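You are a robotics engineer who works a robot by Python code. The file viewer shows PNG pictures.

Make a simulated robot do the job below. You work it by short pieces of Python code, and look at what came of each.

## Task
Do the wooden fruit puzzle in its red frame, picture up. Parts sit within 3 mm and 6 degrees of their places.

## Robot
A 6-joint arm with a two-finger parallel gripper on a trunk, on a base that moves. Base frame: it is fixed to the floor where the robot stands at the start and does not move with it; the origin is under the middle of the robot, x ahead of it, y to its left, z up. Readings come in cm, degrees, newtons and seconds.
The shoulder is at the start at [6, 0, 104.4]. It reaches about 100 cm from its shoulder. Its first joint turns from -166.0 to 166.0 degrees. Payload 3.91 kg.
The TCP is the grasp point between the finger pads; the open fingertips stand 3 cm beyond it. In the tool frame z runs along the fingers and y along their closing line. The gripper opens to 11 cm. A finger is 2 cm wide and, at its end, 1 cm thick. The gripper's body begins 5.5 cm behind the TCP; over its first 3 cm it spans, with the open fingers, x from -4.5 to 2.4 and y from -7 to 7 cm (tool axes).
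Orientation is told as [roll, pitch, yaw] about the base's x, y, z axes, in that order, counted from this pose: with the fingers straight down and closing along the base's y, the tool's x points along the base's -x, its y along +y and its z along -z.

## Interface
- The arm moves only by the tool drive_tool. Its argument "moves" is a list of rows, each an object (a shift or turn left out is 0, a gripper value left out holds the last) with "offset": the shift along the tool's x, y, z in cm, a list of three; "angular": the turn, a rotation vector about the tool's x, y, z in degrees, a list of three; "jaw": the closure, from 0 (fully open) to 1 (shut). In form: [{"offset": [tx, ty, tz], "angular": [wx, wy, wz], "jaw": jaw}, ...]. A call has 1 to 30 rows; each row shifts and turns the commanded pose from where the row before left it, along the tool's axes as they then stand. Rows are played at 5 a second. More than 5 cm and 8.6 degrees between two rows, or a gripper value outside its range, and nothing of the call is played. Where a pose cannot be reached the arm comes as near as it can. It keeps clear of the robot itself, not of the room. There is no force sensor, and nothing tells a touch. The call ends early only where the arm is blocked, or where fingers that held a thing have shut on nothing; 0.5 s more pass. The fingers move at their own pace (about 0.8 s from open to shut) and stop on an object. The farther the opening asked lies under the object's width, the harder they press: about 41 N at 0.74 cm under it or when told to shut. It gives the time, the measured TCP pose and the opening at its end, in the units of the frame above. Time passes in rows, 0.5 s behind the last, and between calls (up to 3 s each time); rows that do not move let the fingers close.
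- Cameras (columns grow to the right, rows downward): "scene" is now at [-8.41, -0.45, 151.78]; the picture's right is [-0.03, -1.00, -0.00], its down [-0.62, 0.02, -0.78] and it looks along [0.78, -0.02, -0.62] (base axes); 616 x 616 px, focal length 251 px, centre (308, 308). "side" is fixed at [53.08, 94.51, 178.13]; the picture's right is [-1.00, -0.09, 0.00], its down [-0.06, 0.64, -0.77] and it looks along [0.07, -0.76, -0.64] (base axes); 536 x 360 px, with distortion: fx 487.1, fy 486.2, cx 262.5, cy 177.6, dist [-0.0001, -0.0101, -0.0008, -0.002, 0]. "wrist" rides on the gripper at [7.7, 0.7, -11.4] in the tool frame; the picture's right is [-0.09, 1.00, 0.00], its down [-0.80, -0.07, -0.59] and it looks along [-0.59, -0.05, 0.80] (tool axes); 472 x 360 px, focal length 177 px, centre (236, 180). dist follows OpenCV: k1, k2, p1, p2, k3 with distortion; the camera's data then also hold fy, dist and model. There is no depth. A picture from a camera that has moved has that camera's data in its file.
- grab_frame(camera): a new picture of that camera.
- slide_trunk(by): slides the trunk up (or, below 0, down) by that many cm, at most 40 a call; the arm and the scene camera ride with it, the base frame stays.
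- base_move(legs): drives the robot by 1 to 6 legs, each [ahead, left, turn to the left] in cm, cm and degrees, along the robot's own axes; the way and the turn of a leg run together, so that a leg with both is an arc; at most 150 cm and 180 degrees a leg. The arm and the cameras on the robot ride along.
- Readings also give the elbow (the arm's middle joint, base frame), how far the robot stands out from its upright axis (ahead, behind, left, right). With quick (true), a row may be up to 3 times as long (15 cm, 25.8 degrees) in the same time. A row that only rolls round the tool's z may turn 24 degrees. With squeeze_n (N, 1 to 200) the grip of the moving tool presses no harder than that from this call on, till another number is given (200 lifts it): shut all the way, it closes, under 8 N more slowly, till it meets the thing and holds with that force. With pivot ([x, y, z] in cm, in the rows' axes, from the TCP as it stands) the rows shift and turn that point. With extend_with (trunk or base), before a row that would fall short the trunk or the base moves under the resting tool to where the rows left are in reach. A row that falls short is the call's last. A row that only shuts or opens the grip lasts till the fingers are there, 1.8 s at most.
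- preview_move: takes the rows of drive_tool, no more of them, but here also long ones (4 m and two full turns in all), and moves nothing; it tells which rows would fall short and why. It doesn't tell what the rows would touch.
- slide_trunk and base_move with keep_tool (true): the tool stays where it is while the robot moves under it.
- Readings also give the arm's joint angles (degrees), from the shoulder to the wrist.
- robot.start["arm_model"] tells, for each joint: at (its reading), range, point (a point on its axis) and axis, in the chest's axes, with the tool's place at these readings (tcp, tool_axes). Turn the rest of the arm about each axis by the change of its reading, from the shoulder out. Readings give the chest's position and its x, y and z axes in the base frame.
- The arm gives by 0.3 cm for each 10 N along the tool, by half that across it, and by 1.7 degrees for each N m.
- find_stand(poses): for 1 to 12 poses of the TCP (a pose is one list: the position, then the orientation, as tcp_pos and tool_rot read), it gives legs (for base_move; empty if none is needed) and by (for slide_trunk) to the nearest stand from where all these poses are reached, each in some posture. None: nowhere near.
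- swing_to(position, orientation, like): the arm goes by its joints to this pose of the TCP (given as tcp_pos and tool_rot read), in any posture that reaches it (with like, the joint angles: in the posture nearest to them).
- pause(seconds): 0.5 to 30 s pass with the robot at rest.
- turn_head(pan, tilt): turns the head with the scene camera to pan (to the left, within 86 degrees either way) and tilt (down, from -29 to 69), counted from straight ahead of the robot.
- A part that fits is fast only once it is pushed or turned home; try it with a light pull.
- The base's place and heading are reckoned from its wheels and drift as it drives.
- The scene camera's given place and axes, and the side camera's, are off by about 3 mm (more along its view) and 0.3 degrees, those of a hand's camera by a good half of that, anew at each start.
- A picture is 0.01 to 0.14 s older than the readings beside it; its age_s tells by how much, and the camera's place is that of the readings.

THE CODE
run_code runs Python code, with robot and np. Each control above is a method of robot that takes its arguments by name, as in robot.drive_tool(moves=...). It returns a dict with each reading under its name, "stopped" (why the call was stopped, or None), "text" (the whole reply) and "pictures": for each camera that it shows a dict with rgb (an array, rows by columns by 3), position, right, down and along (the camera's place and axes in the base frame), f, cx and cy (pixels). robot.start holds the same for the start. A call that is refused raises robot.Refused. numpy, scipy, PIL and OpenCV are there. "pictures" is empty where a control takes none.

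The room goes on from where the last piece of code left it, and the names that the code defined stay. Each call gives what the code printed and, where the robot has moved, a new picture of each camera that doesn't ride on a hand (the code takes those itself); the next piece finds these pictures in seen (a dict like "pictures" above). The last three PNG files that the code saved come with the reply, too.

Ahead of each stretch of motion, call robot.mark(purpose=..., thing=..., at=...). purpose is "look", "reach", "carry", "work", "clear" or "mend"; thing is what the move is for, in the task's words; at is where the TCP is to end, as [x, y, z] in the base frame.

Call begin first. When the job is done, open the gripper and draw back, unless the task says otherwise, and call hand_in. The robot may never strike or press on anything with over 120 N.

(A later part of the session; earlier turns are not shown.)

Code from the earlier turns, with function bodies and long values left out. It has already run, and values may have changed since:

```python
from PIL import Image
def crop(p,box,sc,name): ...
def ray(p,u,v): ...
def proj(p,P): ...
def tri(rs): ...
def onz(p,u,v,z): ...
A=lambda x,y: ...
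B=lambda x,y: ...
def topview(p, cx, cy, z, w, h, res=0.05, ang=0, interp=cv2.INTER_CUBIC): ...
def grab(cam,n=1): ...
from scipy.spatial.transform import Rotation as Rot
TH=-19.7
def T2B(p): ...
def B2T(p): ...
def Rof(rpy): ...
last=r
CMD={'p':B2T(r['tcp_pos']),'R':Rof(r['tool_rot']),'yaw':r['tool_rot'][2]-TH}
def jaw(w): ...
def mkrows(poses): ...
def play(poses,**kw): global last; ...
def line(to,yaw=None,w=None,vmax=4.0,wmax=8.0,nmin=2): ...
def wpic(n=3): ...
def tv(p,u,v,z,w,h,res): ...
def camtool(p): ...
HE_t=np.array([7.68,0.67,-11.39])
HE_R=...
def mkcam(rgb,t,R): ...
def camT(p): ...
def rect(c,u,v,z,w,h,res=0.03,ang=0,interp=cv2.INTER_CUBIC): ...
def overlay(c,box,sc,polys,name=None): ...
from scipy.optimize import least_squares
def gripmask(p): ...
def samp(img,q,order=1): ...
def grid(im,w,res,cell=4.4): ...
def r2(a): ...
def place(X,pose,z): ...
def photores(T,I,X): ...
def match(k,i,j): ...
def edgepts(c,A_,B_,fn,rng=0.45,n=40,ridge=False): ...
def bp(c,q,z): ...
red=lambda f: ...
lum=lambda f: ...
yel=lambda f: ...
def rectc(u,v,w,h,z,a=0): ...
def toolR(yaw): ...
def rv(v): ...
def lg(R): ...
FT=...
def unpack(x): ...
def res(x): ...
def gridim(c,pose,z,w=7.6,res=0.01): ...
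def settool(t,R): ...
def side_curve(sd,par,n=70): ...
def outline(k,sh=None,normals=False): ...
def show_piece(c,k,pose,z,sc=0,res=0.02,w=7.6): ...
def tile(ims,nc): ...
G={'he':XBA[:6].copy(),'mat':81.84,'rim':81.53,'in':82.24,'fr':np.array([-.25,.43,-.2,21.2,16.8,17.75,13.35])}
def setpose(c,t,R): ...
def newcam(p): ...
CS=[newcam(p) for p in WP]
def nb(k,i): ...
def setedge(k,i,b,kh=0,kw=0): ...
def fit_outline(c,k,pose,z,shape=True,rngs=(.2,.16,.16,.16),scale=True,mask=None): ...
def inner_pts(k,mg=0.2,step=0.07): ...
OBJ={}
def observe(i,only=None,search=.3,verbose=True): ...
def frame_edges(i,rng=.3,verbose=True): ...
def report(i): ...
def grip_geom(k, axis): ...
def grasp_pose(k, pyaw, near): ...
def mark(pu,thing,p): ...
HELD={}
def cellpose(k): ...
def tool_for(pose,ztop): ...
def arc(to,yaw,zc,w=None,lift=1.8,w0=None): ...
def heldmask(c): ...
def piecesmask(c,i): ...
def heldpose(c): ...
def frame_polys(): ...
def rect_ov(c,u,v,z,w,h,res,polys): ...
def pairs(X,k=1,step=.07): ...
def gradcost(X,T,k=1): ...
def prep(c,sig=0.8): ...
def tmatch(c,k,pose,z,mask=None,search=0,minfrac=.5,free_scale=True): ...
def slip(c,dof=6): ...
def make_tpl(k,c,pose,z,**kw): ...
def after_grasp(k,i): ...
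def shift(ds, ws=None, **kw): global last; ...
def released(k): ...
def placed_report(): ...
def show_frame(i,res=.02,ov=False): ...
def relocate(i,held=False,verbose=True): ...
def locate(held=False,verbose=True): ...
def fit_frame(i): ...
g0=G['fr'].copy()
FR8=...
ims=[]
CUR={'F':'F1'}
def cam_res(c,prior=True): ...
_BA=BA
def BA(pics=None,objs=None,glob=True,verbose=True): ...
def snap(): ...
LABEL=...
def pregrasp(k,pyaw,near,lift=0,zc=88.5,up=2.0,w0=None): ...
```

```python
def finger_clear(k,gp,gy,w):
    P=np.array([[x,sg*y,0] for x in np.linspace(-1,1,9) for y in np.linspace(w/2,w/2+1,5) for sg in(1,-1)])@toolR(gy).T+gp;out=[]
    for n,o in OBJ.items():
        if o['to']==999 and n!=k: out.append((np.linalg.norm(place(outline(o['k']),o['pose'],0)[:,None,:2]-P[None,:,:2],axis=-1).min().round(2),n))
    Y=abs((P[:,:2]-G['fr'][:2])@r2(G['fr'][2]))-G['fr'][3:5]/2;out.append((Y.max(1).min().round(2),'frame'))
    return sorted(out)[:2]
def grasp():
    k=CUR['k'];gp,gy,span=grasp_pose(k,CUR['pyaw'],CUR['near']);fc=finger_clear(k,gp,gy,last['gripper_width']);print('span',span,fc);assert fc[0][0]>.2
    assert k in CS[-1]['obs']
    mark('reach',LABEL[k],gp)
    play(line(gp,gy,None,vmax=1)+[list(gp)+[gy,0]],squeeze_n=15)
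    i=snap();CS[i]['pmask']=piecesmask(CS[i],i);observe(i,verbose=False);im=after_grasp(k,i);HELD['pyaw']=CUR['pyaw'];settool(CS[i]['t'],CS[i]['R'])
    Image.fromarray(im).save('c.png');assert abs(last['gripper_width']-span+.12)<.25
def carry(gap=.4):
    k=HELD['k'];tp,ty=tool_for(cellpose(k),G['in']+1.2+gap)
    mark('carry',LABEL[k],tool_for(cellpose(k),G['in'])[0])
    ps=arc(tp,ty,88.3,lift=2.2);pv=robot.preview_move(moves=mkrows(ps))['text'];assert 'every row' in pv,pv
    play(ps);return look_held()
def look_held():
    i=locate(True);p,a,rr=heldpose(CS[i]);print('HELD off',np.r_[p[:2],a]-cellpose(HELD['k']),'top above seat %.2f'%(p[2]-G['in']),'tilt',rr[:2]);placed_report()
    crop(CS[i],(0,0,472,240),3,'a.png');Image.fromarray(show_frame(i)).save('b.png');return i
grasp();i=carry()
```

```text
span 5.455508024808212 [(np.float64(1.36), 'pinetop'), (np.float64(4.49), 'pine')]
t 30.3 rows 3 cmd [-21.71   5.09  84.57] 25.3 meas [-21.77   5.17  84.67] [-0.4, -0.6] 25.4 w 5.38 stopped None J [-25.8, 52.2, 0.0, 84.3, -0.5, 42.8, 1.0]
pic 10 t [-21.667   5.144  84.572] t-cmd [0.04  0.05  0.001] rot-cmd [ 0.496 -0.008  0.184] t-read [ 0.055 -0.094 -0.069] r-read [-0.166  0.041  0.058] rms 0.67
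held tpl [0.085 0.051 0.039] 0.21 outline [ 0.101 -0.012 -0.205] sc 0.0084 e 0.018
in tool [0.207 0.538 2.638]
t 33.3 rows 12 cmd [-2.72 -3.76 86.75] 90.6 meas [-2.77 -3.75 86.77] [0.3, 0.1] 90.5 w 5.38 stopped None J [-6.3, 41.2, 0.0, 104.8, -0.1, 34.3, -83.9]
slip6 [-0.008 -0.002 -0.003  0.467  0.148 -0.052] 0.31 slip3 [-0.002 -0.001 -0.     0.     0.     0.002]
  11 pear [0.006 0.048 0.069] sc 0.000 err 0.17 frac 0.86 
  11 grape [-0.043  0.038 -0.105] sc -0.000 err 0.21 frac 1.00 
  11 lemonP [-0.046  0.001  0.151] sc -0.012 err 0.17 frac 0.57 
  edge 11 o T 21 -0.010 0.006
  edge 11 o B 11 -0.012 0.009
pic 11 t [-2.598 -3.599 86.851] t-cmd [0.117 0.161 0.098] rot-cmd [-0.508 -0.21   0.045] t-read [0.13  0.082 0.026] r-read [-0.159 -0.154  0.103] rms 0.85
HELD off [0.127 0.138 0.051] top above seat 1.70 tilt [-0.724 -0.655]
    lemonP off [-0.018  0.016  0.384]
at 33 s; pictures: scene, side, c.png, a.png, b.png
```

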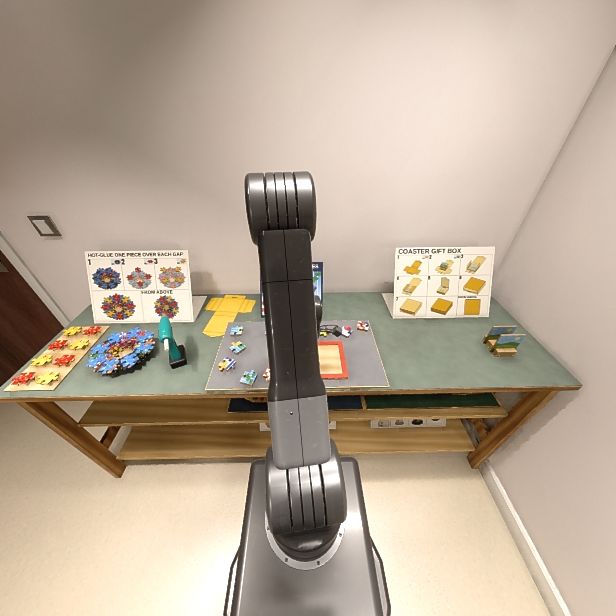

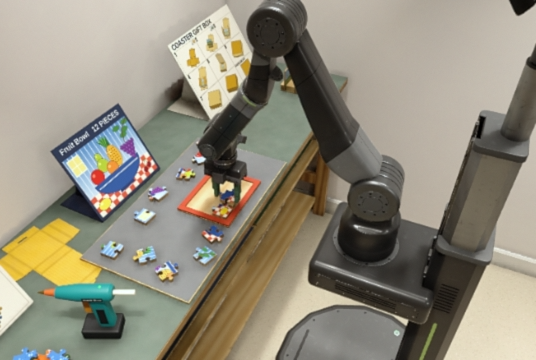

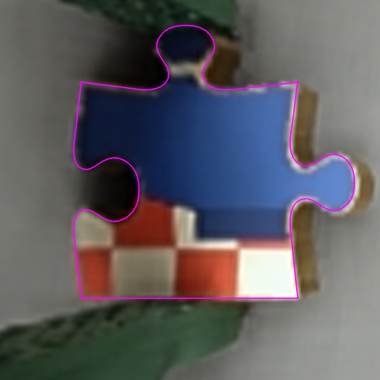

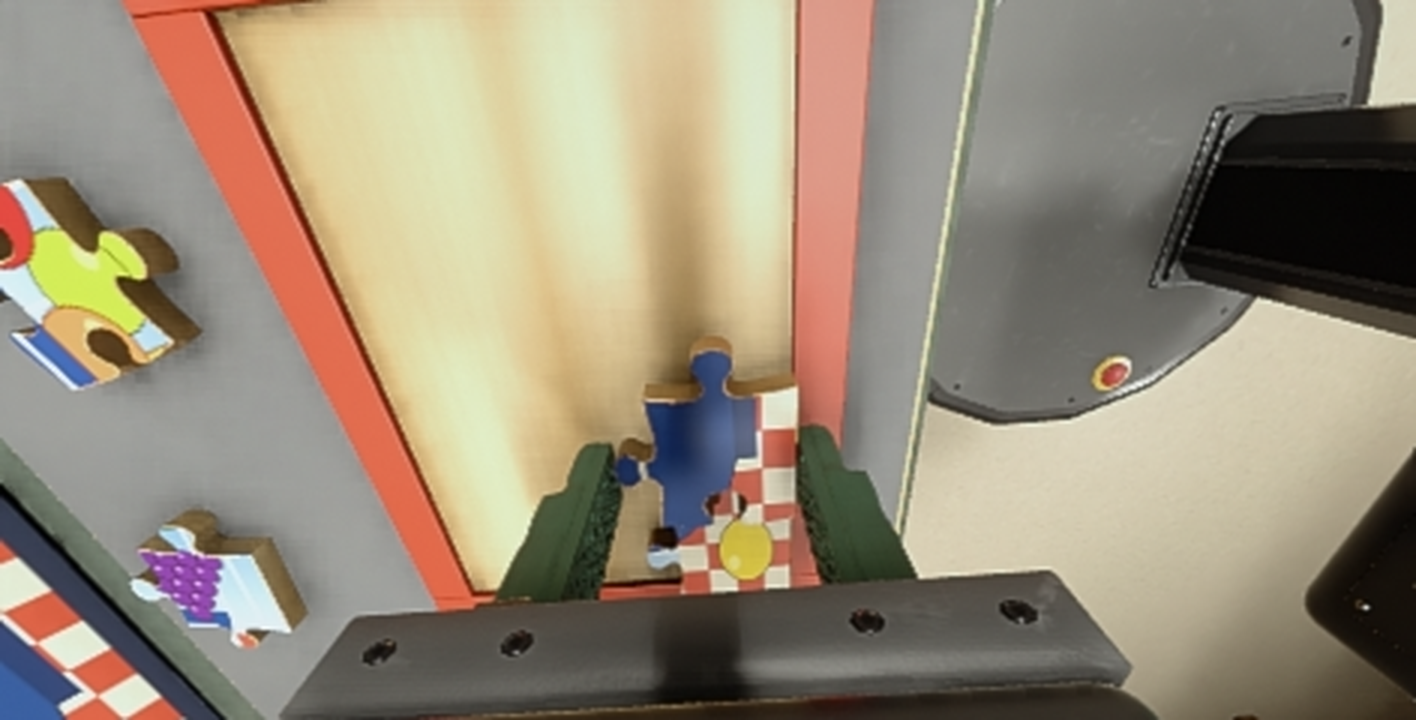

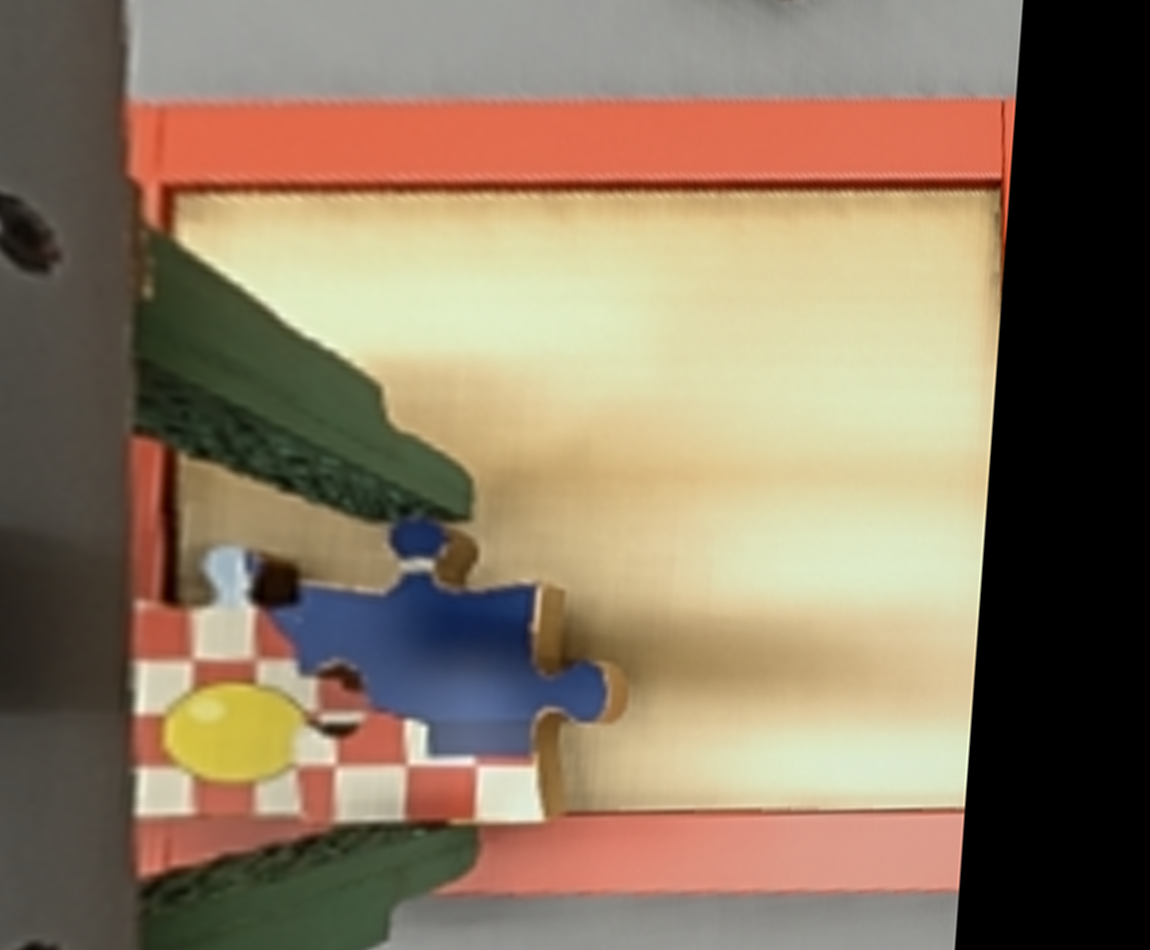

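```python
def frame_edges(i,rng=.3,verbose=True):
    c=CS[i];c['ed']=[];g=G['fr'];fp=OBJ[c['F']]['pose'];z=G['rim'];mask=c.get('wmask',c['mask']);mask=mask*c.get('pmask',1);raw=c['rgb'].astype(np.float32);msg=[]
    for io in(0,1):
        Q=rectc(fp[0],fp[1],g[3+2*io],g[4+2*io],z,fp[2])
        for e in range(4):
            A_,B_=Q[e],Q[(e+1)%4];L=np.linalg.norm(B_-A_);d=(B_-A_)/L;nr=np.array([d[1],-d[0],0])*(1 if io==0 else -1);ts=np.linspace(-rng,rng,41);out=[];ds=[]
            for t in np.arange(.8,L-.7,.8):
                P0_=A_+d*t;P=P0_+ts[:,None,None]*nr+np.linspace(-.4,.4,11)[None,:,None]*d
                if ((P-c['position'])@c['along']).min()<4: continue
                q=proj(c,P)
                if samp(mask,q).min()<.99: continue
                wall=((c['position']-P0_)@nr)/(c['position'][2]-z)*.4
                if wall>0.008:
                    e1=q[20,-1]-q[20,0];e2=(q[-1,5]-q[0,5])/(2*rng);ppc=abs(e1[0]*e2[1]-e1[1]*e2[0])/np.linalg.norm(e1)
                    if wall*ppc<1.7: continue
                    I=samp(raw,q).mean(1);dr=np.ones(3)
                    if I[:6].mean(0).sum()-I.sum(1).min()<60: continue
                else:
                    I=samp(c['fl'],q).mean(1);dr=I[:6].mean(0)-I[-6:].mean(0)
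                    if np.linalg.norm(dr)<30: continue
                if I[:6].mean(0)[0]-I[:6].mean(0)[1]<35: continue
                gq=np.clip(-np.gradient(I@dr),0,None);wv=np.clip(gq-.35*gq.max(),0,None);dd=wv@ts/wv.sum()
                if abs(dd)<rng*.7: out.append(proj(c,P0_+nr*dd));ds.append(dd)
            if len(out)>1:
                c['ed'].append((io,e,np.array(out)));msg.append('%s%s n%d %.3f~%.3f'%('oi'[io],'RTLB'[e],len(out),np.mean(ds),np.std(ds)))
    if verbose: print('  edges',i,' | '.join(msg))
def refit_held(verbose=True):
    k=HELD['k'];c=CS[HELD['i']];p,a,_=heldpose(c)
    m=tmatch(c,k,np.r_[p[:2],a],G['mat'],free_scale=False);m2=tmatch(c,k,m['pose'],G['mat']);po=m['pose']
    HELD.update(p=c['R'].T@(np.r_[po[:2],G['mat']]-c['t']),R=c['R'].T@rv([0,0,po[2]]));HELD['fl']=samp(c['fl'],proj(c,place(HELD['X'],po,G['mat'])))
    if verbose: print('refit',HELD['p'],'angle in hand %.2f'%lg(toolR(HELD['pyaw'])@HELD['R'])[2],'sc %.4f'%m2['sc'],m2['pose']-po)
def held_report():
    p,a,rr=heldpose(CS[-1]);print('HELD off',np.r_[p[:2],a]-cellpose(HELD['k']),'top above seat %.2f'%(p[2]-G['in']),'tilt',rr[:2]);placed_report()
    for n,m in CS[-1]['obs'].items():
        if OBJ[n]['lvl']=='in':
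            mm=tmatch(CS[-1],OBJ[n]['k'],OBJ[n]['pose'],G['in'],mask=CS[-1].get('wmask'),free_scale=False,minfrac=.3);print('    here',n,mm['pose']-cellpose(OBJ[n]['k']))
for j in range(len(CS)):
    if j!=7: frame_edges(j,.25)
BA();refit_held();held_report()
for j in (9,10,11): report(j);print(cam_res(CS[j]).round(1))
```

```text
edges 0 oR n19 0.002~0.013 | oT n15 -0.005~0.004 | oL n17 -0.000~0.003 | oB n25 -0.001~0.010 | iR n15 0.004~0.008 | iB n21 0.005~0.009
  edges 1 oT n14 -0.007~0.006 | oL n18 -0.011~0.007
  edges 2 
  edges 3 
  edges 4 
  edges 5 oT n10 0.007~0.004 | oB n4 0.007~0.005 | iT n9 -0.030~0.004 | iL n10 -0.008~0.003
  edges 6 oT n10 0.005~0.003 | oB n3 0.005~0.001 | iT n8 -0.029~0.003 | iL n10 -0.004~0.004
  edges 8 oT n12 0.000~0.008 | oB n3 0.016~0.000 | iT n9 -0.032~0.004 | iL n10 -0.003~0.004
  edges 9 oT n11 -0.003~0.005 | oL n12 -0.017~0.013 | iT n8 -0.019~0.003 | iL n9 -0.008~0.003
  edges 10 oT n8 0.004~0.004 | oL n11 -0.024~0.005 | iT n6 -0.024~0.002 | iL n8 -0.007~0.003
  edges 11 oT n21 -0.010~0.007 | oB n11 -0.009~0.008 | iT n20 -0.005~0.009
G {'he': array([ 0.092,  0.058, -0.103, -0.053,  0.084, -0.234]), 'mat': np.float64(81.981), 'rim': np.float64(81.749), 'in': np.float64(82.577), 'fr': array([-0.331,  0.118,  0.371, 21.084, 16.663, 17.717, 13.286])} sd(mat-rim) 0.013 sd(in-rim) 0.021 rms 0.44
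refit [0.202 0.528 2.594] angle in hand -0.13 sc 0.0042 [ 0.002  0.    -0.013]
HELD off [0.084 0.146 0.151] top above seat 1.71 tilt [-0.768 -0.674]
    lemonP off [-0.052  0.008  0.331]
    here lemonP [-0.055  0.008  0.47 ]
pic 9 t [-21.568   4.933  86.552] t-cmd [ 0.14  -0.16  -0.019] rot-cmd [-0.24 -0.07 -0.37] t-read [-0.041 -0.098 -0.009] r-read [-0.028 -0.033  0.049] rms 0.32
[-0.4 -1.  -0.1 -0.4 -0.5  0.7  0.1  0.1  0.1 -0.1  0.1  0.1 -0.1  0.1 -0.1 -0.  -0.  -0.2 -0.2 -0.   0.2 -0.2  0.3  0.  -0.2  0.2  0.1 -0.5 -0.   0.   0.  -0.   0.
 -0.  -0.   0.  -0.5 -0.3 -0.4 -0.3 -0.1 -0.2 -0.3  0.1  0.1 -0.2  0.2 -0.7 -0.1  0.5 -0.2 -1.1 -0.6 -0.   0.4 -0.9 -0.7 -0.1  0.8  0.   0.   0.1  0.1  0.   0.3  0.4
  0.3  0.2  0.6  0.3  0.3  0.3  0.2  0.1  0.1  0.2]
pic 10 t [-21.707   5.142  84.58 ] t-cmd [-0.001  0.047  0.009] rot-cmd [ 0.614 -0.077  0.137] t-read [ 0.014 -0.097 -0.061] r-read [-0.048 -0.028  0.011] rms 0.33
[ 0.1 -1.  -0.6 -0.7 -0.4  0.2  0.1 -0.1 -0.  -0.2  0.6 -0.3  0.   0.3 -0.6  0.2 -0.1 -1.   0.2  0.1 -0.1 -0.1 -0.2 -0.   0.1  0.1 -0.4 -0.3 -0.3 -0.3 -0.1 -0.  -0.4
  0.1 -0.7 -0.  -0.5 -0.5 -0.2 -0.4 -0.4 -0.2 -0.2 -0.1 -0.2 -0.2  0.  -0.   0.1  0.2  0.1  0.4  0.4  0.6  0.5  0.5  0.3  0.2  0.1]
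pic 11 t [-2.634 -3.604 86.877] t-cmd [0.082 0.156 0.124] rot-cmd [-0.439 -0.152  0.004] t-read [0.095 0.076 0.052] r-read [-0.09  -0.096  0.063] rms 0.37
[ 1.   0.8  0.5 -1.3 -1.4  0.9  1.4 -0.2  0.1 -0.  -0.1  0.1 -0.2  0.   0.1 -0.1 -0.4 -0.8 -0.1 -0.2  0.2  0.1  0.1  0.1 -0.2 -0.1  0.3 -0.3 -0.6 -0.3  0.7 -0.3  0.6
  0.3 -0.6  0.3 -0.4 -0.4 -0.2 -0.2 -0.1 -0.3 -0.3  0.1 -0.3 -0.   0.1 -0.2 -0.2  0.4  0.2 -0.4  0.   0.1  0.2  0.1 -0.3  0.5  0.2  0.3  0.3 -0.1 -0.2 -0.5 -0.5 -0.4
 -0.5 -0.7 -0.4 -0.4 -0.4 -0.4 -0.5 -0.4 -0.4 -0.4 -0.3 -0.1 -0.2 -0.2 -0.1 -0.2 -0.   0.1  0.2  0.3  0.6  0.6]
at 33 s; pictures: none, as the robot has not moved
```

```python
def fine(off,h,level=True,fr=(.6,.4),w=None):
    # bring the held piece to its cell + off, its top h above the seat
    global last
    c=CS[-1];po=cellpose(HELD['k'])+off;p,a,rr=heldpose(c)
    Rn=rv([0,0,po[2]])@HELD['R'].T if level else rv([0,0,po[2]-a])@c['R'];tn=np.r_[po[:2],G['in']+h]-Rn@HELD['p']
    dr=lg(c['R'].T@Rn);rows=[];R=c['R']
    for f in fr:
        f3=np.array(f if np.ndim(f) else [f]*3);rows.append({'offset':[float(x) for x in R.T@((tn-c['t'])*f3)],'angular':[float(x) for x in dr*f3[0]]});R=R@rv(dr*f3[0])
    last=robot.drive_tool(moves=rows);settool(tn,Rn)
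    print('t',last['time'],'moved',(tn-c['t']),'w',last['gripper_width'],'stopped',last['stopped'],'J',last['joint angles'])
def look_held(verbose=False):
    i=locate(True,verbose);held_report()
    crop(CS[i],(140,80,330,210),7,'a.png');return i
fine([-.04,.025,.1],1.2+.15);look_held()
```

```text
t 34.1 moved [-0.093 -0.155 -0.351] w 5.38 stopped None J [-6.0, 41.5, 0.0, 105.3, 1.2, 32.6, -85.3]
slip6 [-0.019 -0.003 -0.016  0.688  0.274 -0.01 ] 0.32 slip3 [-0.005 -0.001  0.     0.     0.     0.075]
pic 12 t [-2.636 -3.765 86.444] t-cmd [ 0.09  -0.005 -0.081] rot-cmd [0.321 0.648 0.04 ] t-read [ 0.133  0.093 -0.002] r-read [-0.145 -0.077 -0.023] rms 0.34
HELD off [0.045 0.02  0.142] top above seat 1.27 tilt [-0.005  0.123]
    lemonP off [-0.051  0.008  0.328]
    here lemonP [-0.048  0.008  0.375]
at 34 s; pictures: scene, side, a.png
```

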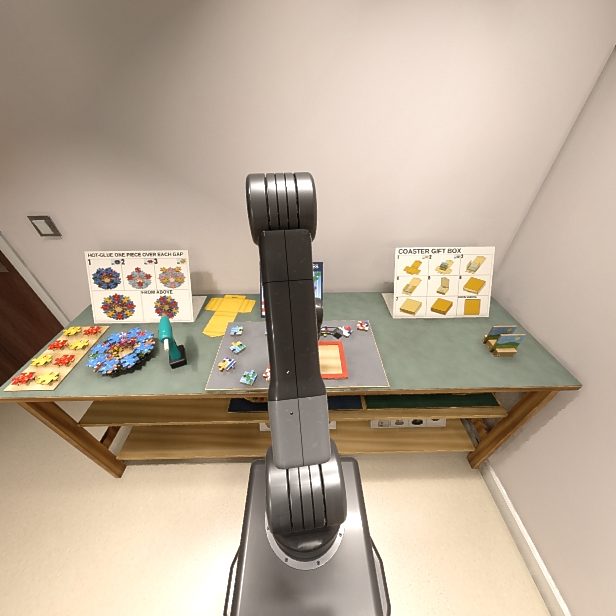

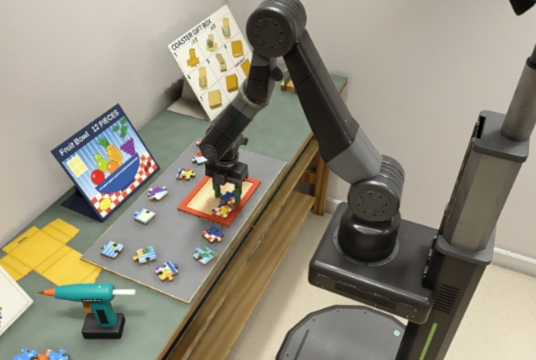

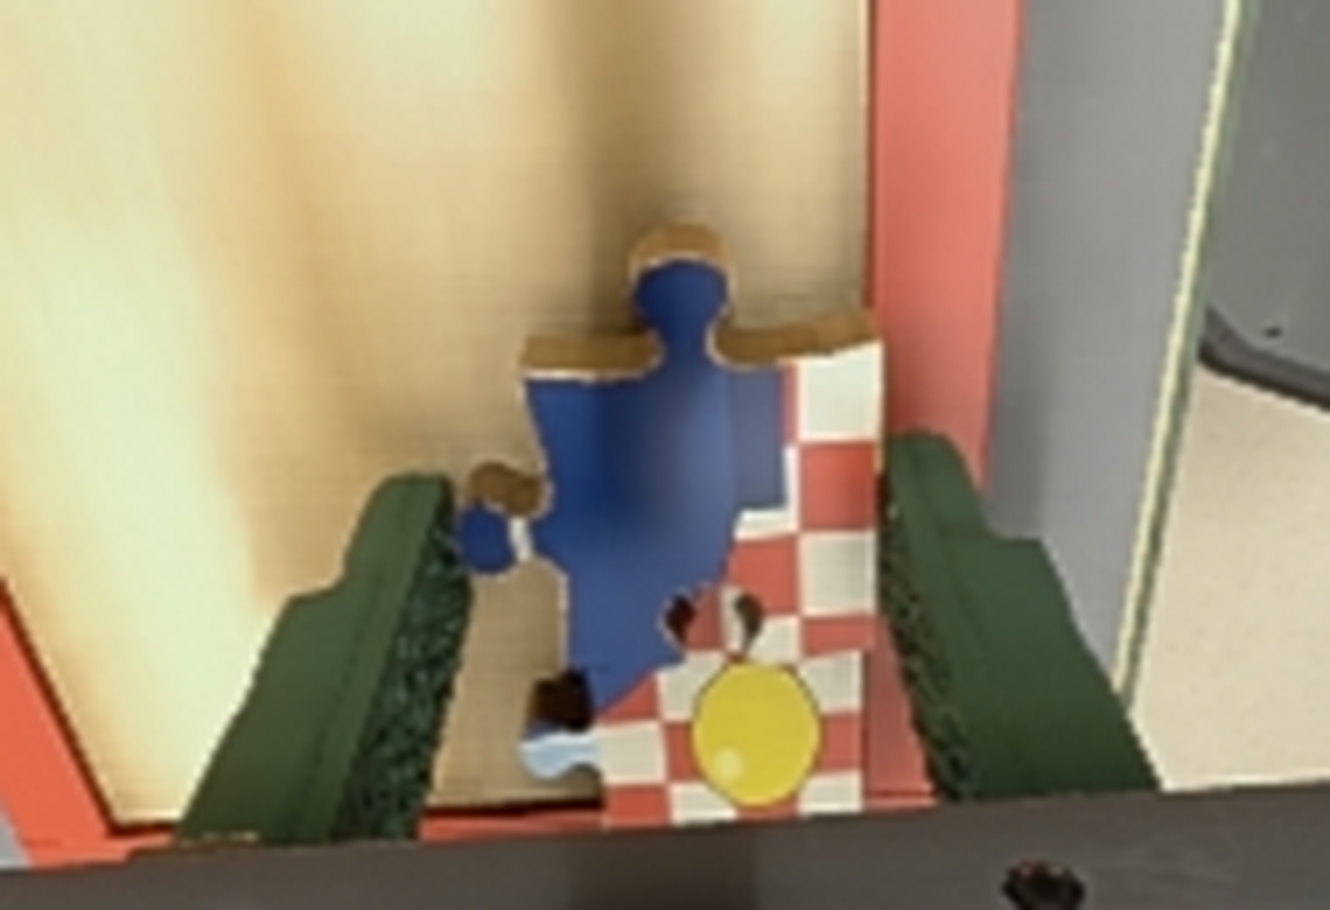

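```python
fine([-.04,.025,.14],.9,level=False,fr=([1,1,0],[0,0,.5],[0,0,.5]));look_held()
```

```text
t 35.2 moved [-0.085  0.005 -0.368] w 5.38 stopped None J [-6.3, 42.1, 0.0, 105.3, 1.2, 32.0, -85.1]
slip6 [-0.022 -0.003 -0.019  0.825  0.345 -0.029] 0.32 slip3 [-0.005 -0.001  0.     0.     0.     0.068]
pic 13 t [-2.784 -3.7   86.031] t-cmd [-0.063  0.06  -0.045] rot-cmd [0.339 0.692 0.059] t-read [ 0.073  0.107 -0.01 ] r-read [-0.106 -0.029  0.035] rms 0.40
HELD off [-0.104  0.086  0.201] top above seat 0.85 tilt [0.014 0.166]
    lemonP off [-0.053  0.012  0.482]
    here lemonP [-0.064  0.024  0.972]
at 35 s; pictures: scene, side, a.png
```

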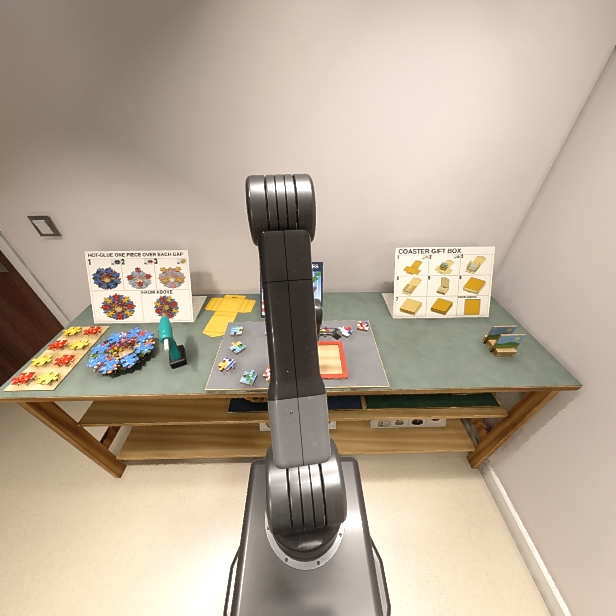

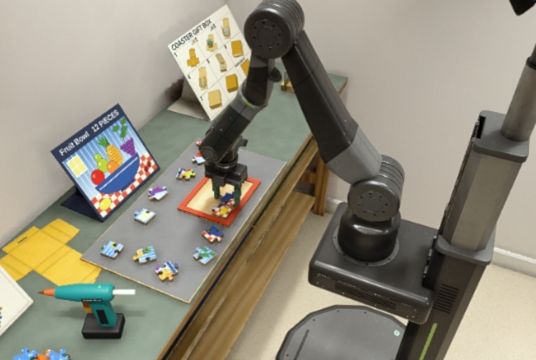

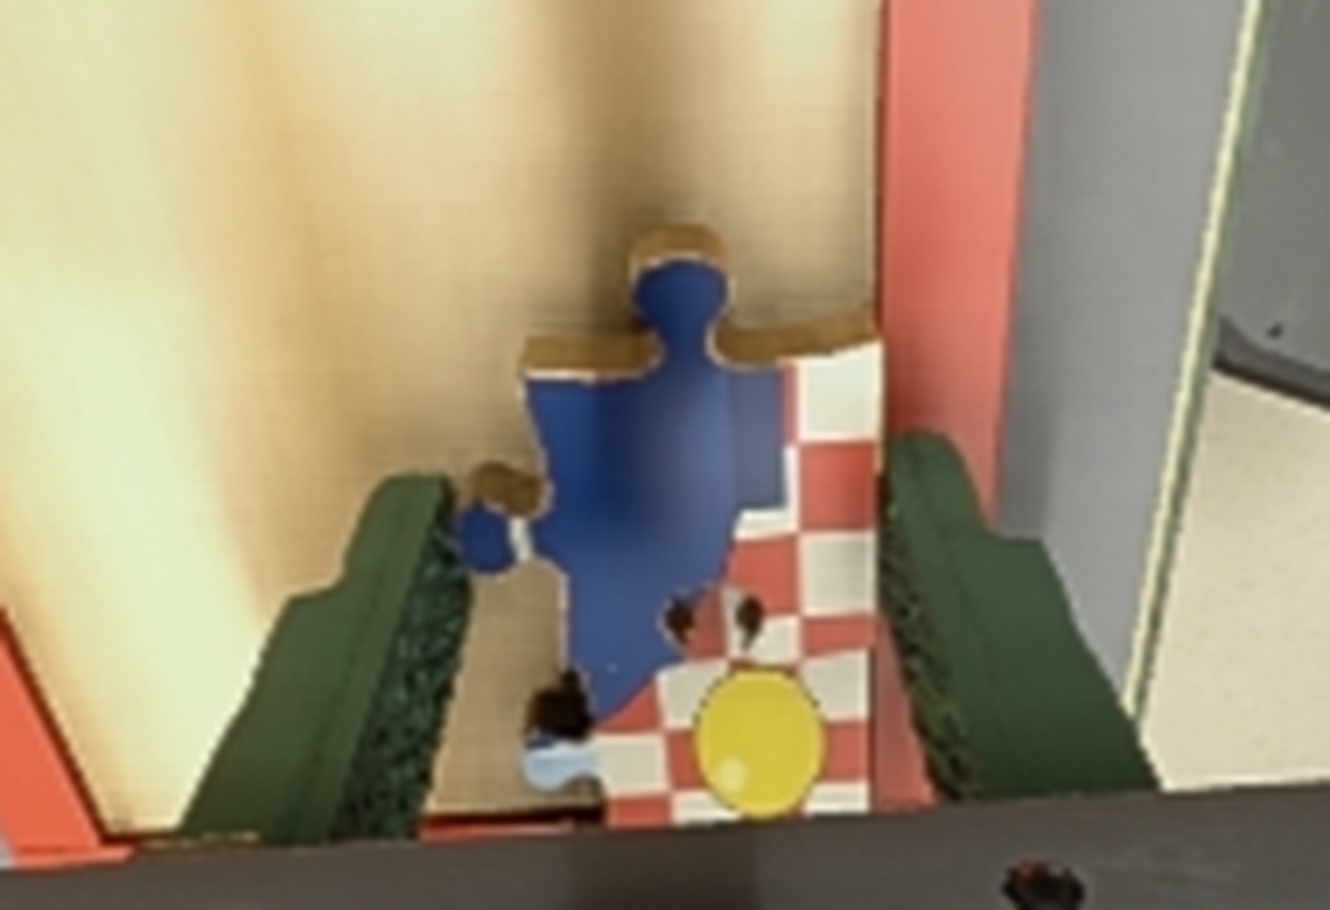

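```python
fine([-.02,.025,.1],.12,level=False,fr=([.5,.2,.4],[.3,.3,.4],[.2,.5,.2]));look_held()
```

```text
t 36.0 moved [ 0.085 -0.061 -0.734] w 5.38 stopped None J [-6.0, 43.2, 0.0, 105.4, 1.3, 30.8, -85.3]
slip6 [-0.021 -0.003 -0.019  0.739  0.325 -0.017] 0.31 slip3 [-0.005 -0.001 -0.     0.     0.     0.068]
pic 14 t [-2.635 -3.746 85.239] t-cmd [ 0.064  0.014 -0.057] rot-cmd [0.305 0.658 0.046] t-read [0.011 0.091 0.048] r-read [-0.068 -0.061  0.005] rms 0.22
HELD off [0.046 0.038 0.148] top above seat 0.06 tilt [-0.021  0.133]
    lemonP off [-0.053  0.012  0.482]
at 36 s; pictures: scene, side, a.png
```

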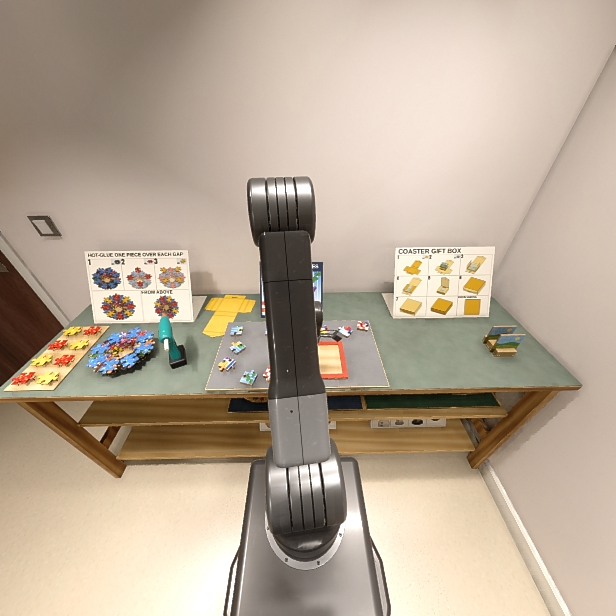

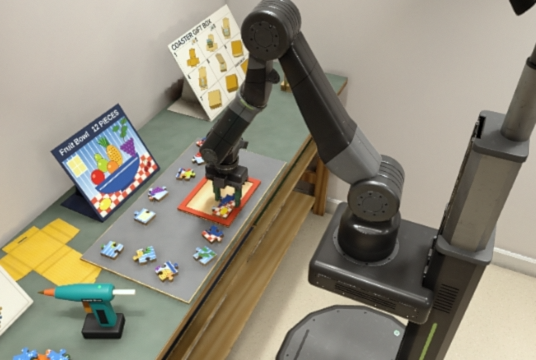

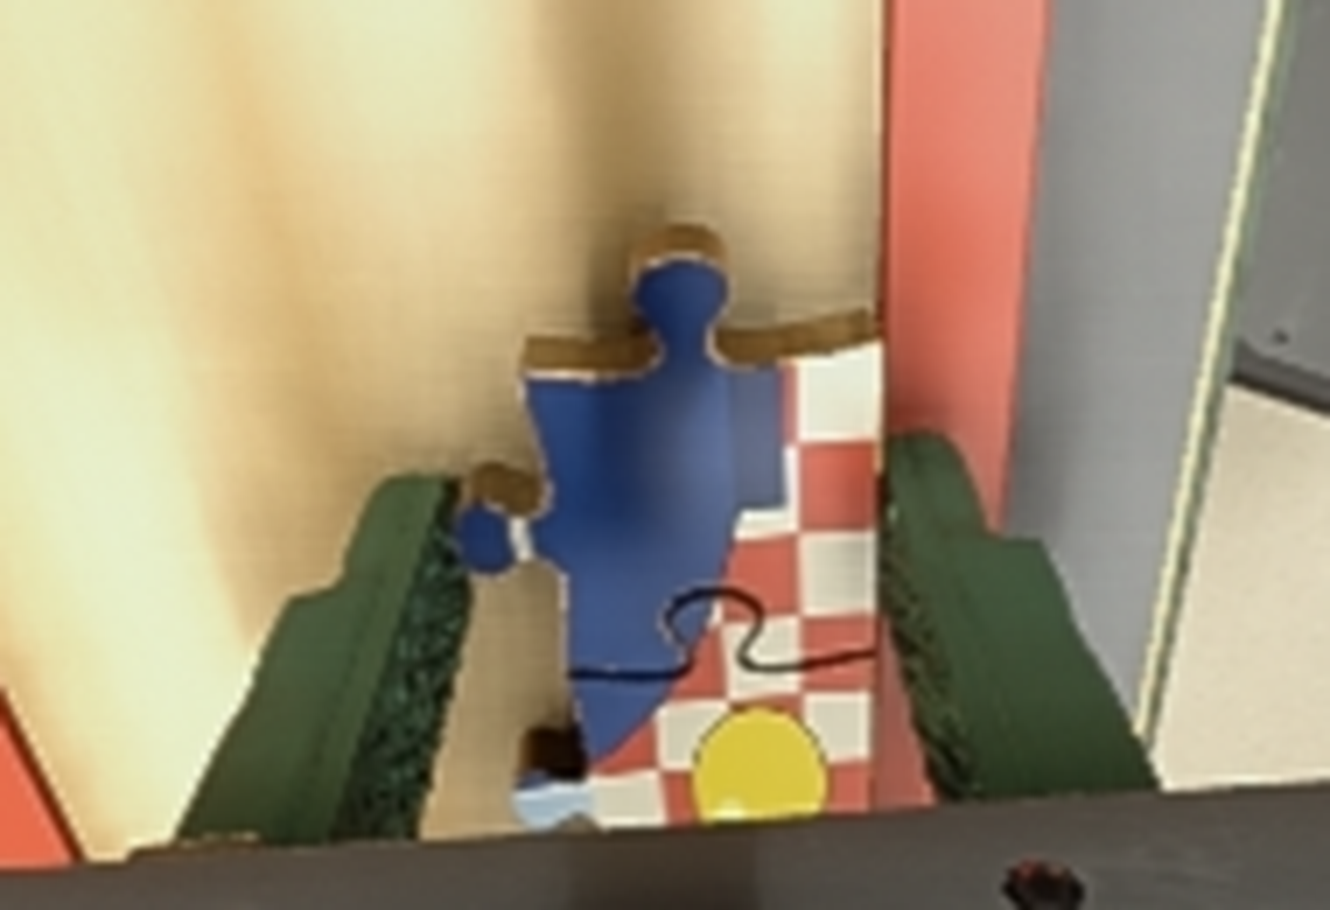

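```python
def new_epoch():
    # placed pieces may have been nudged: give each a new pose from the next picture on
    for n,o in list(OBJ.items()):
        if o['lvl']=='in' and o['to']==999:
            o['to']=len(CS)-1;OBJ['%sP%d'%(o['k'],len(CS))]={'k':o['k'],'pose':o['pose'].copy(),'lvl':'in','from':len(CS),'to':999}
def release(dw=1.0):
    k=HELD['k'];new_epoch();released(k);mark('clear',LABEL[k],CMD['p'])
    shift([np.zeros(3)],[last['gripper_width']+dw])
    i=locate(False,True);placed_report();Image.fromarray(show_frame(i)).save('b.png')
    o=OBJ[k+'P']['pose']-cellpose(k);return abs(o[:2]).max()<.16 and abs(o[2])<2 and k+'P' in CS[i]['obs']
assert release()
i=pregrasp('bowlB',90,-20,lift=2.2)
```

```text
t 36.6 cmd [-2.64 -3.75 85.24] meas [-2.71 -3.91 85.25] [-0.9, -0.7] 90.6 w 6.37 stopped None J [-6.1, 43.1, 0.0, 105.7, 1.1, 30.2, -85.2]
  15 grape [-0.009  0.016  0.152] sc -0.005 err 0.21 frac 1.00 
  15 lemonP15 [-0.007  0.032 -0.435] sc -0.006 err 0.16 frac 0.52 
  15 bowlAP [-0.     0.001  0.005] sc 0.001 err 0.19 frac 1.00 
  edges 15 oT n20 0.000~0.003 | oB n9 -0.007~0.008 | iT n19 0.003~0.004
pic 15 t [-2.681 -3.78  85.262] t-cmd [-0.046 -0.034  0.023] rot-cmd [ 0.795  0.584 -0.033] t-read [0.031 0.067 0.023] r-read [-0.085 -0.074  0.015] rms 0.23
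    lemonP15 off [-0.069  0.041  0.049]
    bowlAP off [ 0.013  0.07  -0.05 ]
t 40.4 rows 17 cmd [-15.42  -6.12  86.62] -21.6 meas [-15.57  -6.16  86.78] [0.1, 0.3] -22.1 w 6.08 stopped None J [-24.9, 40.7, 0.0, 106.5, 0.3, 32.8, 47.0]
  16 leaf [ 0.011 -0.007  0.239] sc -0.002 err 0.28 frac 1.00 
  16 pine [-0.001  0.003  0.11 ] sc 0.002 err 0.26 frac 1.00 
  16 bowlB [0.    0.016 0.035] sc 0.009 err 0.19 frac 1.00 
  16 pinetop [-0.004 -0.003  0.04 ] sc -0.006 err 0.20 frac 1.00 
  16 peartop [ 0.135 -0.052 -0.95 ] sc -0.006 err 0.30 frac 0.98 
  edges 16 oR n5 0.002~0.004 | iR n2 0.045~0.001 | iB n7 -0.007~0.014
pic 16 t [-15.619  -6.267  86.784] t-cmd [-0.202 -0.142  0.163] rot-cmd [-0.177  0.091 -0.306] t-read [-0.086 -0.073 -0.004] r-read [-0.006 -0.12   0.16 ] rms 0.52
    lemonP15 off [-0.069  0.041  0.049]
    bowlAP off [ 0.013  0.07  -0.05 ]
at 40 s; pictures: scene, side, b.png, a.png
```

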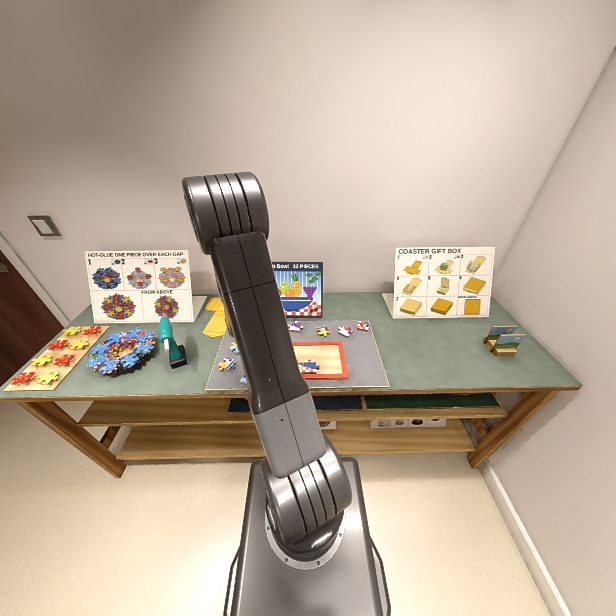

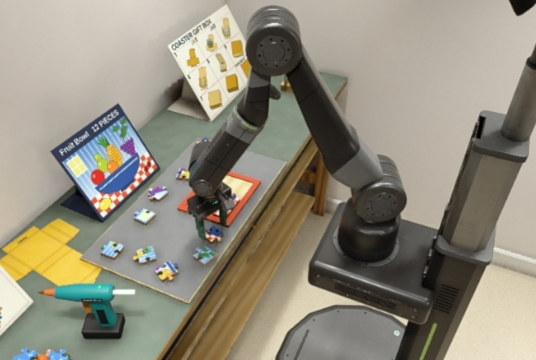

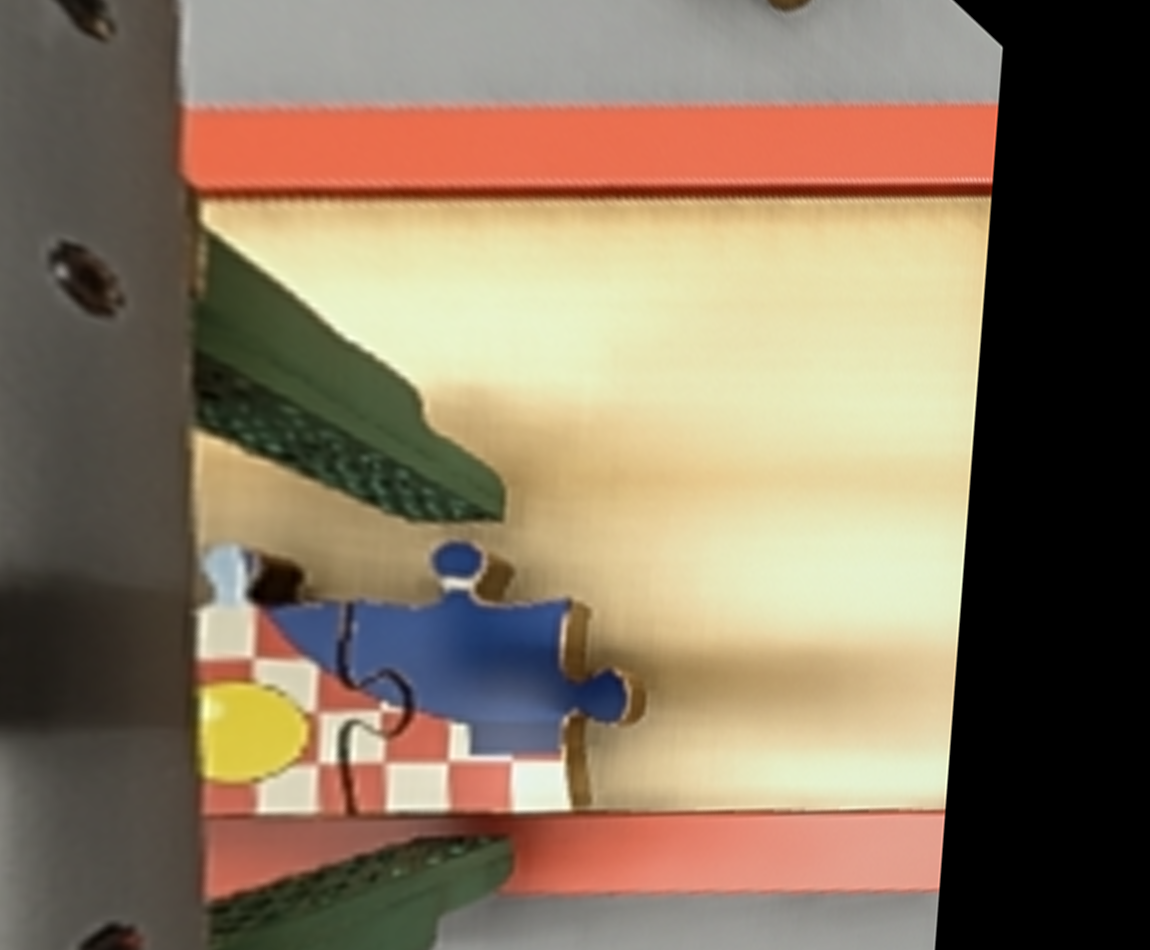

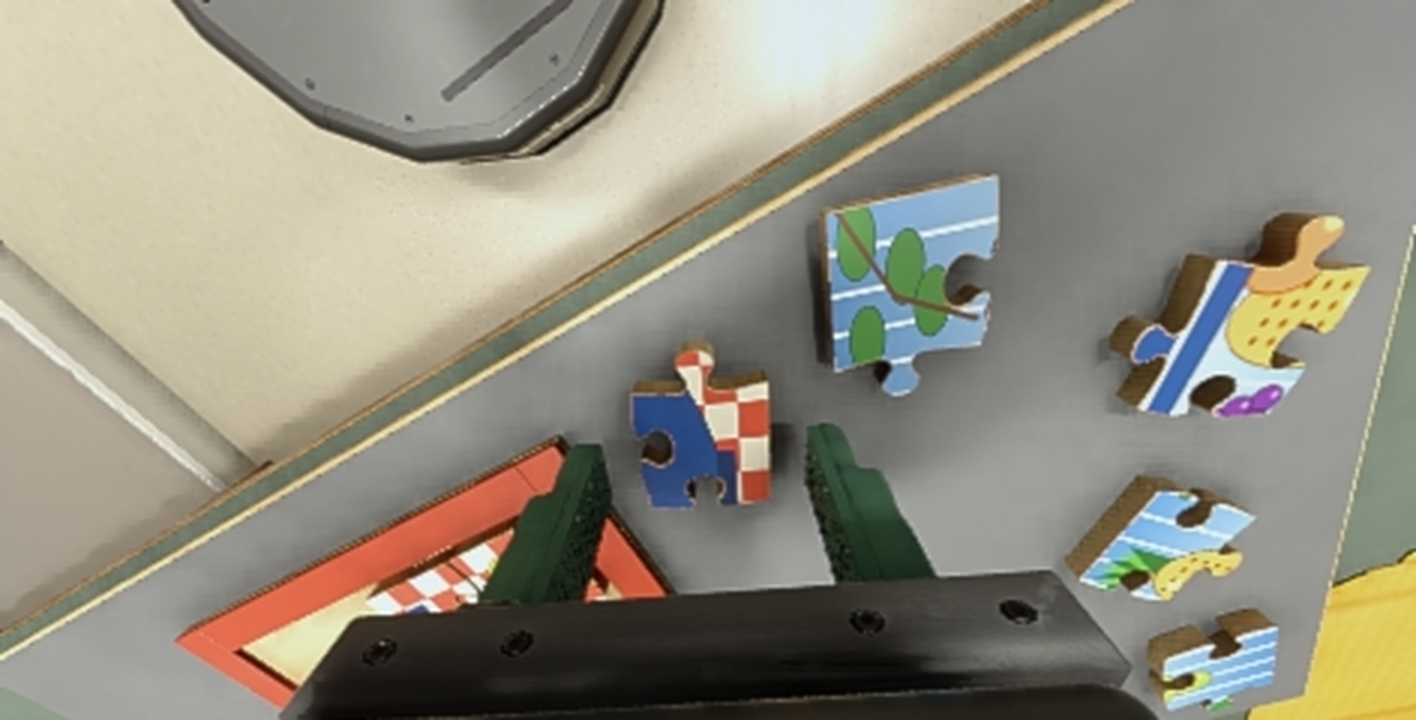

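```python
print([round(float(c['noise']),2) for c in CS])
def retemplate(k,i):
    pose,im=make_tpl(k,CS[i],CS[i]['obs'][k]['pose'] if k in CS[i]['obs'] else OBJ[k]['pose'],G['mat']);OBJ[k]['pose']=pose
    for j in range(len(CS)): observe(j,only=[k],search=.15,verbose=False)
    return im
ims=[retemplate('bowlB',8),retemplate('leaf',16),retemplate('pine',16),retemplate('peartop',16)];BA();settool(CS[-1]['t'],CS[-1]['R'])
def grasp():
    k=CUR['k'];gp,gy,span=grasp_pose(k,CUR['pyaw'],CUR['near']);fc=finger_clear(k,gp,gy,last['gripper_width']);print('span',span,fc);assert fc[0][0]>.2
    assert k in CS[-1]['obs'] and abs(CS[-1]['obs'][k]['pose']-OBJ[k]['pose'])[:2].max()<.15
    mark('reach',LABEL[k],gp)
    play(line(gp,gy,None,vmax=1)+[list(gp)+[gy,0]],squeeze_n=15)
    i=snap();CS[i]['pmask']=piecesmask(CS[i],i);observe(i,verbose=False);im=after_grasp(k,i);HELD['pyaw']=CUR['pyaw'];refit_held();settool(CS[i]['t'],CS[i]['R'])
    assert abs(last['gripper_width']-span+.12)<.25
    return im
def mkrows(poses):
    p=T2B(CMD['p']);R=CMD['R'];rows=[]
    for q in poses:
        p2=T2B(q[:3]);R2=Rof([0,0,q[3]+TH])@CMD.get('trim',np.eye(3))
        row={'offset':[float(x) for x in R.T@(p2-p)],'angular':[float(x) for x in Rot.from_matrix(R.T@R2).as_rotvec(degrees=True)]}
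        if len(q)>4 and q[4] is not None and not np.isnan(q[4]): row['jaw']=jaw(q[4])
        rows.append(row);p,R=p2,R2
    return rows
def carry(off=(0,0,0),gap=.4):
    k=HELD['k'];po=cellpose(k)+off;tp,ty=tool_for(po,G['in']+1.2+gap);Rn=rv([0,0,po[2]])@HELD['R'].T;tp=np.r_[po[:2],G['in']+1.2+gap]-Rn@HELD['p']
    mark('carry',LABEL[k],tool_for(cellpose(k),G['in'])[0])
    ps=arc(tp,ty,88.3,lift=2.2);CMD['trim']=toolR(ty).T@Rn
    try:
        pv=robot.preview_move(moves=mkrows(ps))['text'];assert 'every row' in pv,pv
        play(ps)
    finally: CMD.pop('trim')
    i=locate(True);BA();refit_held();held_report();crop(CS[i],(0,0,472,240),3,'a.png')
ims.append(grasp());Image.fromarray(tile(ims,3)).save('c.png');carry([0,.04,0])
```

```text
[3.24, 3.2, 2.49, 5.84, 2.67, 3.39, 2.64, 6.34, 3.18, 1.39, 4.37, 0.89, 0.64, 2.69, 11.09, 5.68, 3.91]
tpl bowlB [ -15.407   -5.912 -111.72 ] px 0.078 sc -0.002 err 0.012 222 [[0.06, 0.03, -0.0, 0.0], [-0.2, -0.04, -0.05, 0.0], [-0.13, 0.03, -0.0, 0.0]]
tpl leaf [ -22.86    -7.941 -105.604] px 0.091 sc 0.0029 err 0.011 203 [[-0.15, -0.05, -0.01, -0.01], [-0.2, 0.02, 0.03, -0.01]]
tpl pine [-31.455  -1.81   60.652] px 0.129 sc 0.0033 err 0.014 262 [[-0.09, 0.03, -0.0, 0.01], [-0.06, 0.01, 0.01, -0.0], [-0.17, -0.05, -0.03, -0.01], [0.18, -0.03, 0.0, 0.0]]
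tpl peartop [-31.636  14.96   92.121] px 0.298 sc 0.0093 err 0.018 211 [[0.02, -0.02, -0.01, -0.0], [-0.17, -0.0, -0.03, -0.01], [0.02, 0.0, -0.09, -0.06]]
G {'he': array([ 0.101,  0.042, -0.121, -0.08 ,  0.097, -0.26 ]), 'mat': np.float64(82.009), 'rim': np.float64(81.749), 'in': np.float64(82.587), 'fr': array([-0.331,  0.118,  0.371, 21.094, 16.671, 17.72 , 13.288])} sd(mat-rim) 0.011 sd(in-rim) 0.018 rms 0.42
span 4.497638957261902 [(np.float64(0.44), 'frame'), (np.float64(1.1), 'leaf')]
t 43.7 rows 5 cmd [-15.4   -6.13  84.65] -21.6 meas [-15.26  -6.04  84.69] [-0.1, 0.0] -21.4 w 4.39 stopped None J [-24.6, 43.7, 0.0, 106.7, -0.1, 29.6, 46.5]
pic 17 t [-15.387  -6.157  84.649] t-cmd [ 0.017 -0.031 -0.   ] rot-cmd [-0.102 -0.185  0.329] t-read [-0.086 -0.135 -0.033] r-read [-0.082 -0.103  0.102] rms 1.33
held tpl [0.093 0.068 0.949] 0.19 outline [0.072 0.023 0.98 ] sc -0.0114 e 0.021
in tool [-0.293  0.055  2.639]
refit [-0.318  0.053  2.639] angle in hand 0.62 sc 0.0098 [ 0.01   0.008 -0.049]
t 48.2 rows 17 cmd [ 2.21 -4.19 86.83] 89.8 meas [ 2.32 -4.35 86.63] [-0.3, -0.3] 89.5 w 4.39 stopped None J [0.8, 41.4, 0.0, 105.1, 0.5, 33.1, -90.4]
slip6 [-0.001 -0.004  0.001  0.253 -0.162 -0.022] 0.23 slip3 [-0.001 -0.004  0.     0.     0.    -0.004]
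  18 pear [-0.005  0.01   0.444] sc -0.004 err 0.17 frac 1.00 
  edges 18 oR n19 0.002~0.008 | oT n17 -0.001~0.005 | oB n8 -0.007~0.007 | iR n15 0.009~0.005 | iT n14 0.002~0.006
pic 18 t [ 2.381 -4.167 86.628] t-cmd [ 0.167  0.018 -0.2  ] rot-cmd [ 0.25   0.293 -0.142] t-read [ 0.099  0.128 -0.015] r-read [-0.029 -0.018  0.031] rms 0.36
G {'he': array([ 0.11 ,  0.042, -0.135, -0.067,  0.102, -0.271]), 'mat': np.float64(82.028), 'rim': np.float64(81.761), 'in': np.float64(82.603), 'fr': array([-0.331,  0.118,  0.371, 21.099, 16.675, 17.719, 13.289])} sd(mat-rim) 0.009 sd(in-rim) 0.016 rms 0.46
refit [-0.305  0.052  2.621] angle in hand 0.63 sc 0.0096 [ 0.01   0.008 -0.052]
HELD off [ 0.156  0.057 -0.133] top above seat 1.41 tilt [0.068 0.301]
    lemonP15 off [-0.08   0.03   0.082]
    bowlAP off [ 0.001  0.061 -0.022]
at 48 s; pictures: scene, side, c.png, a.png
```

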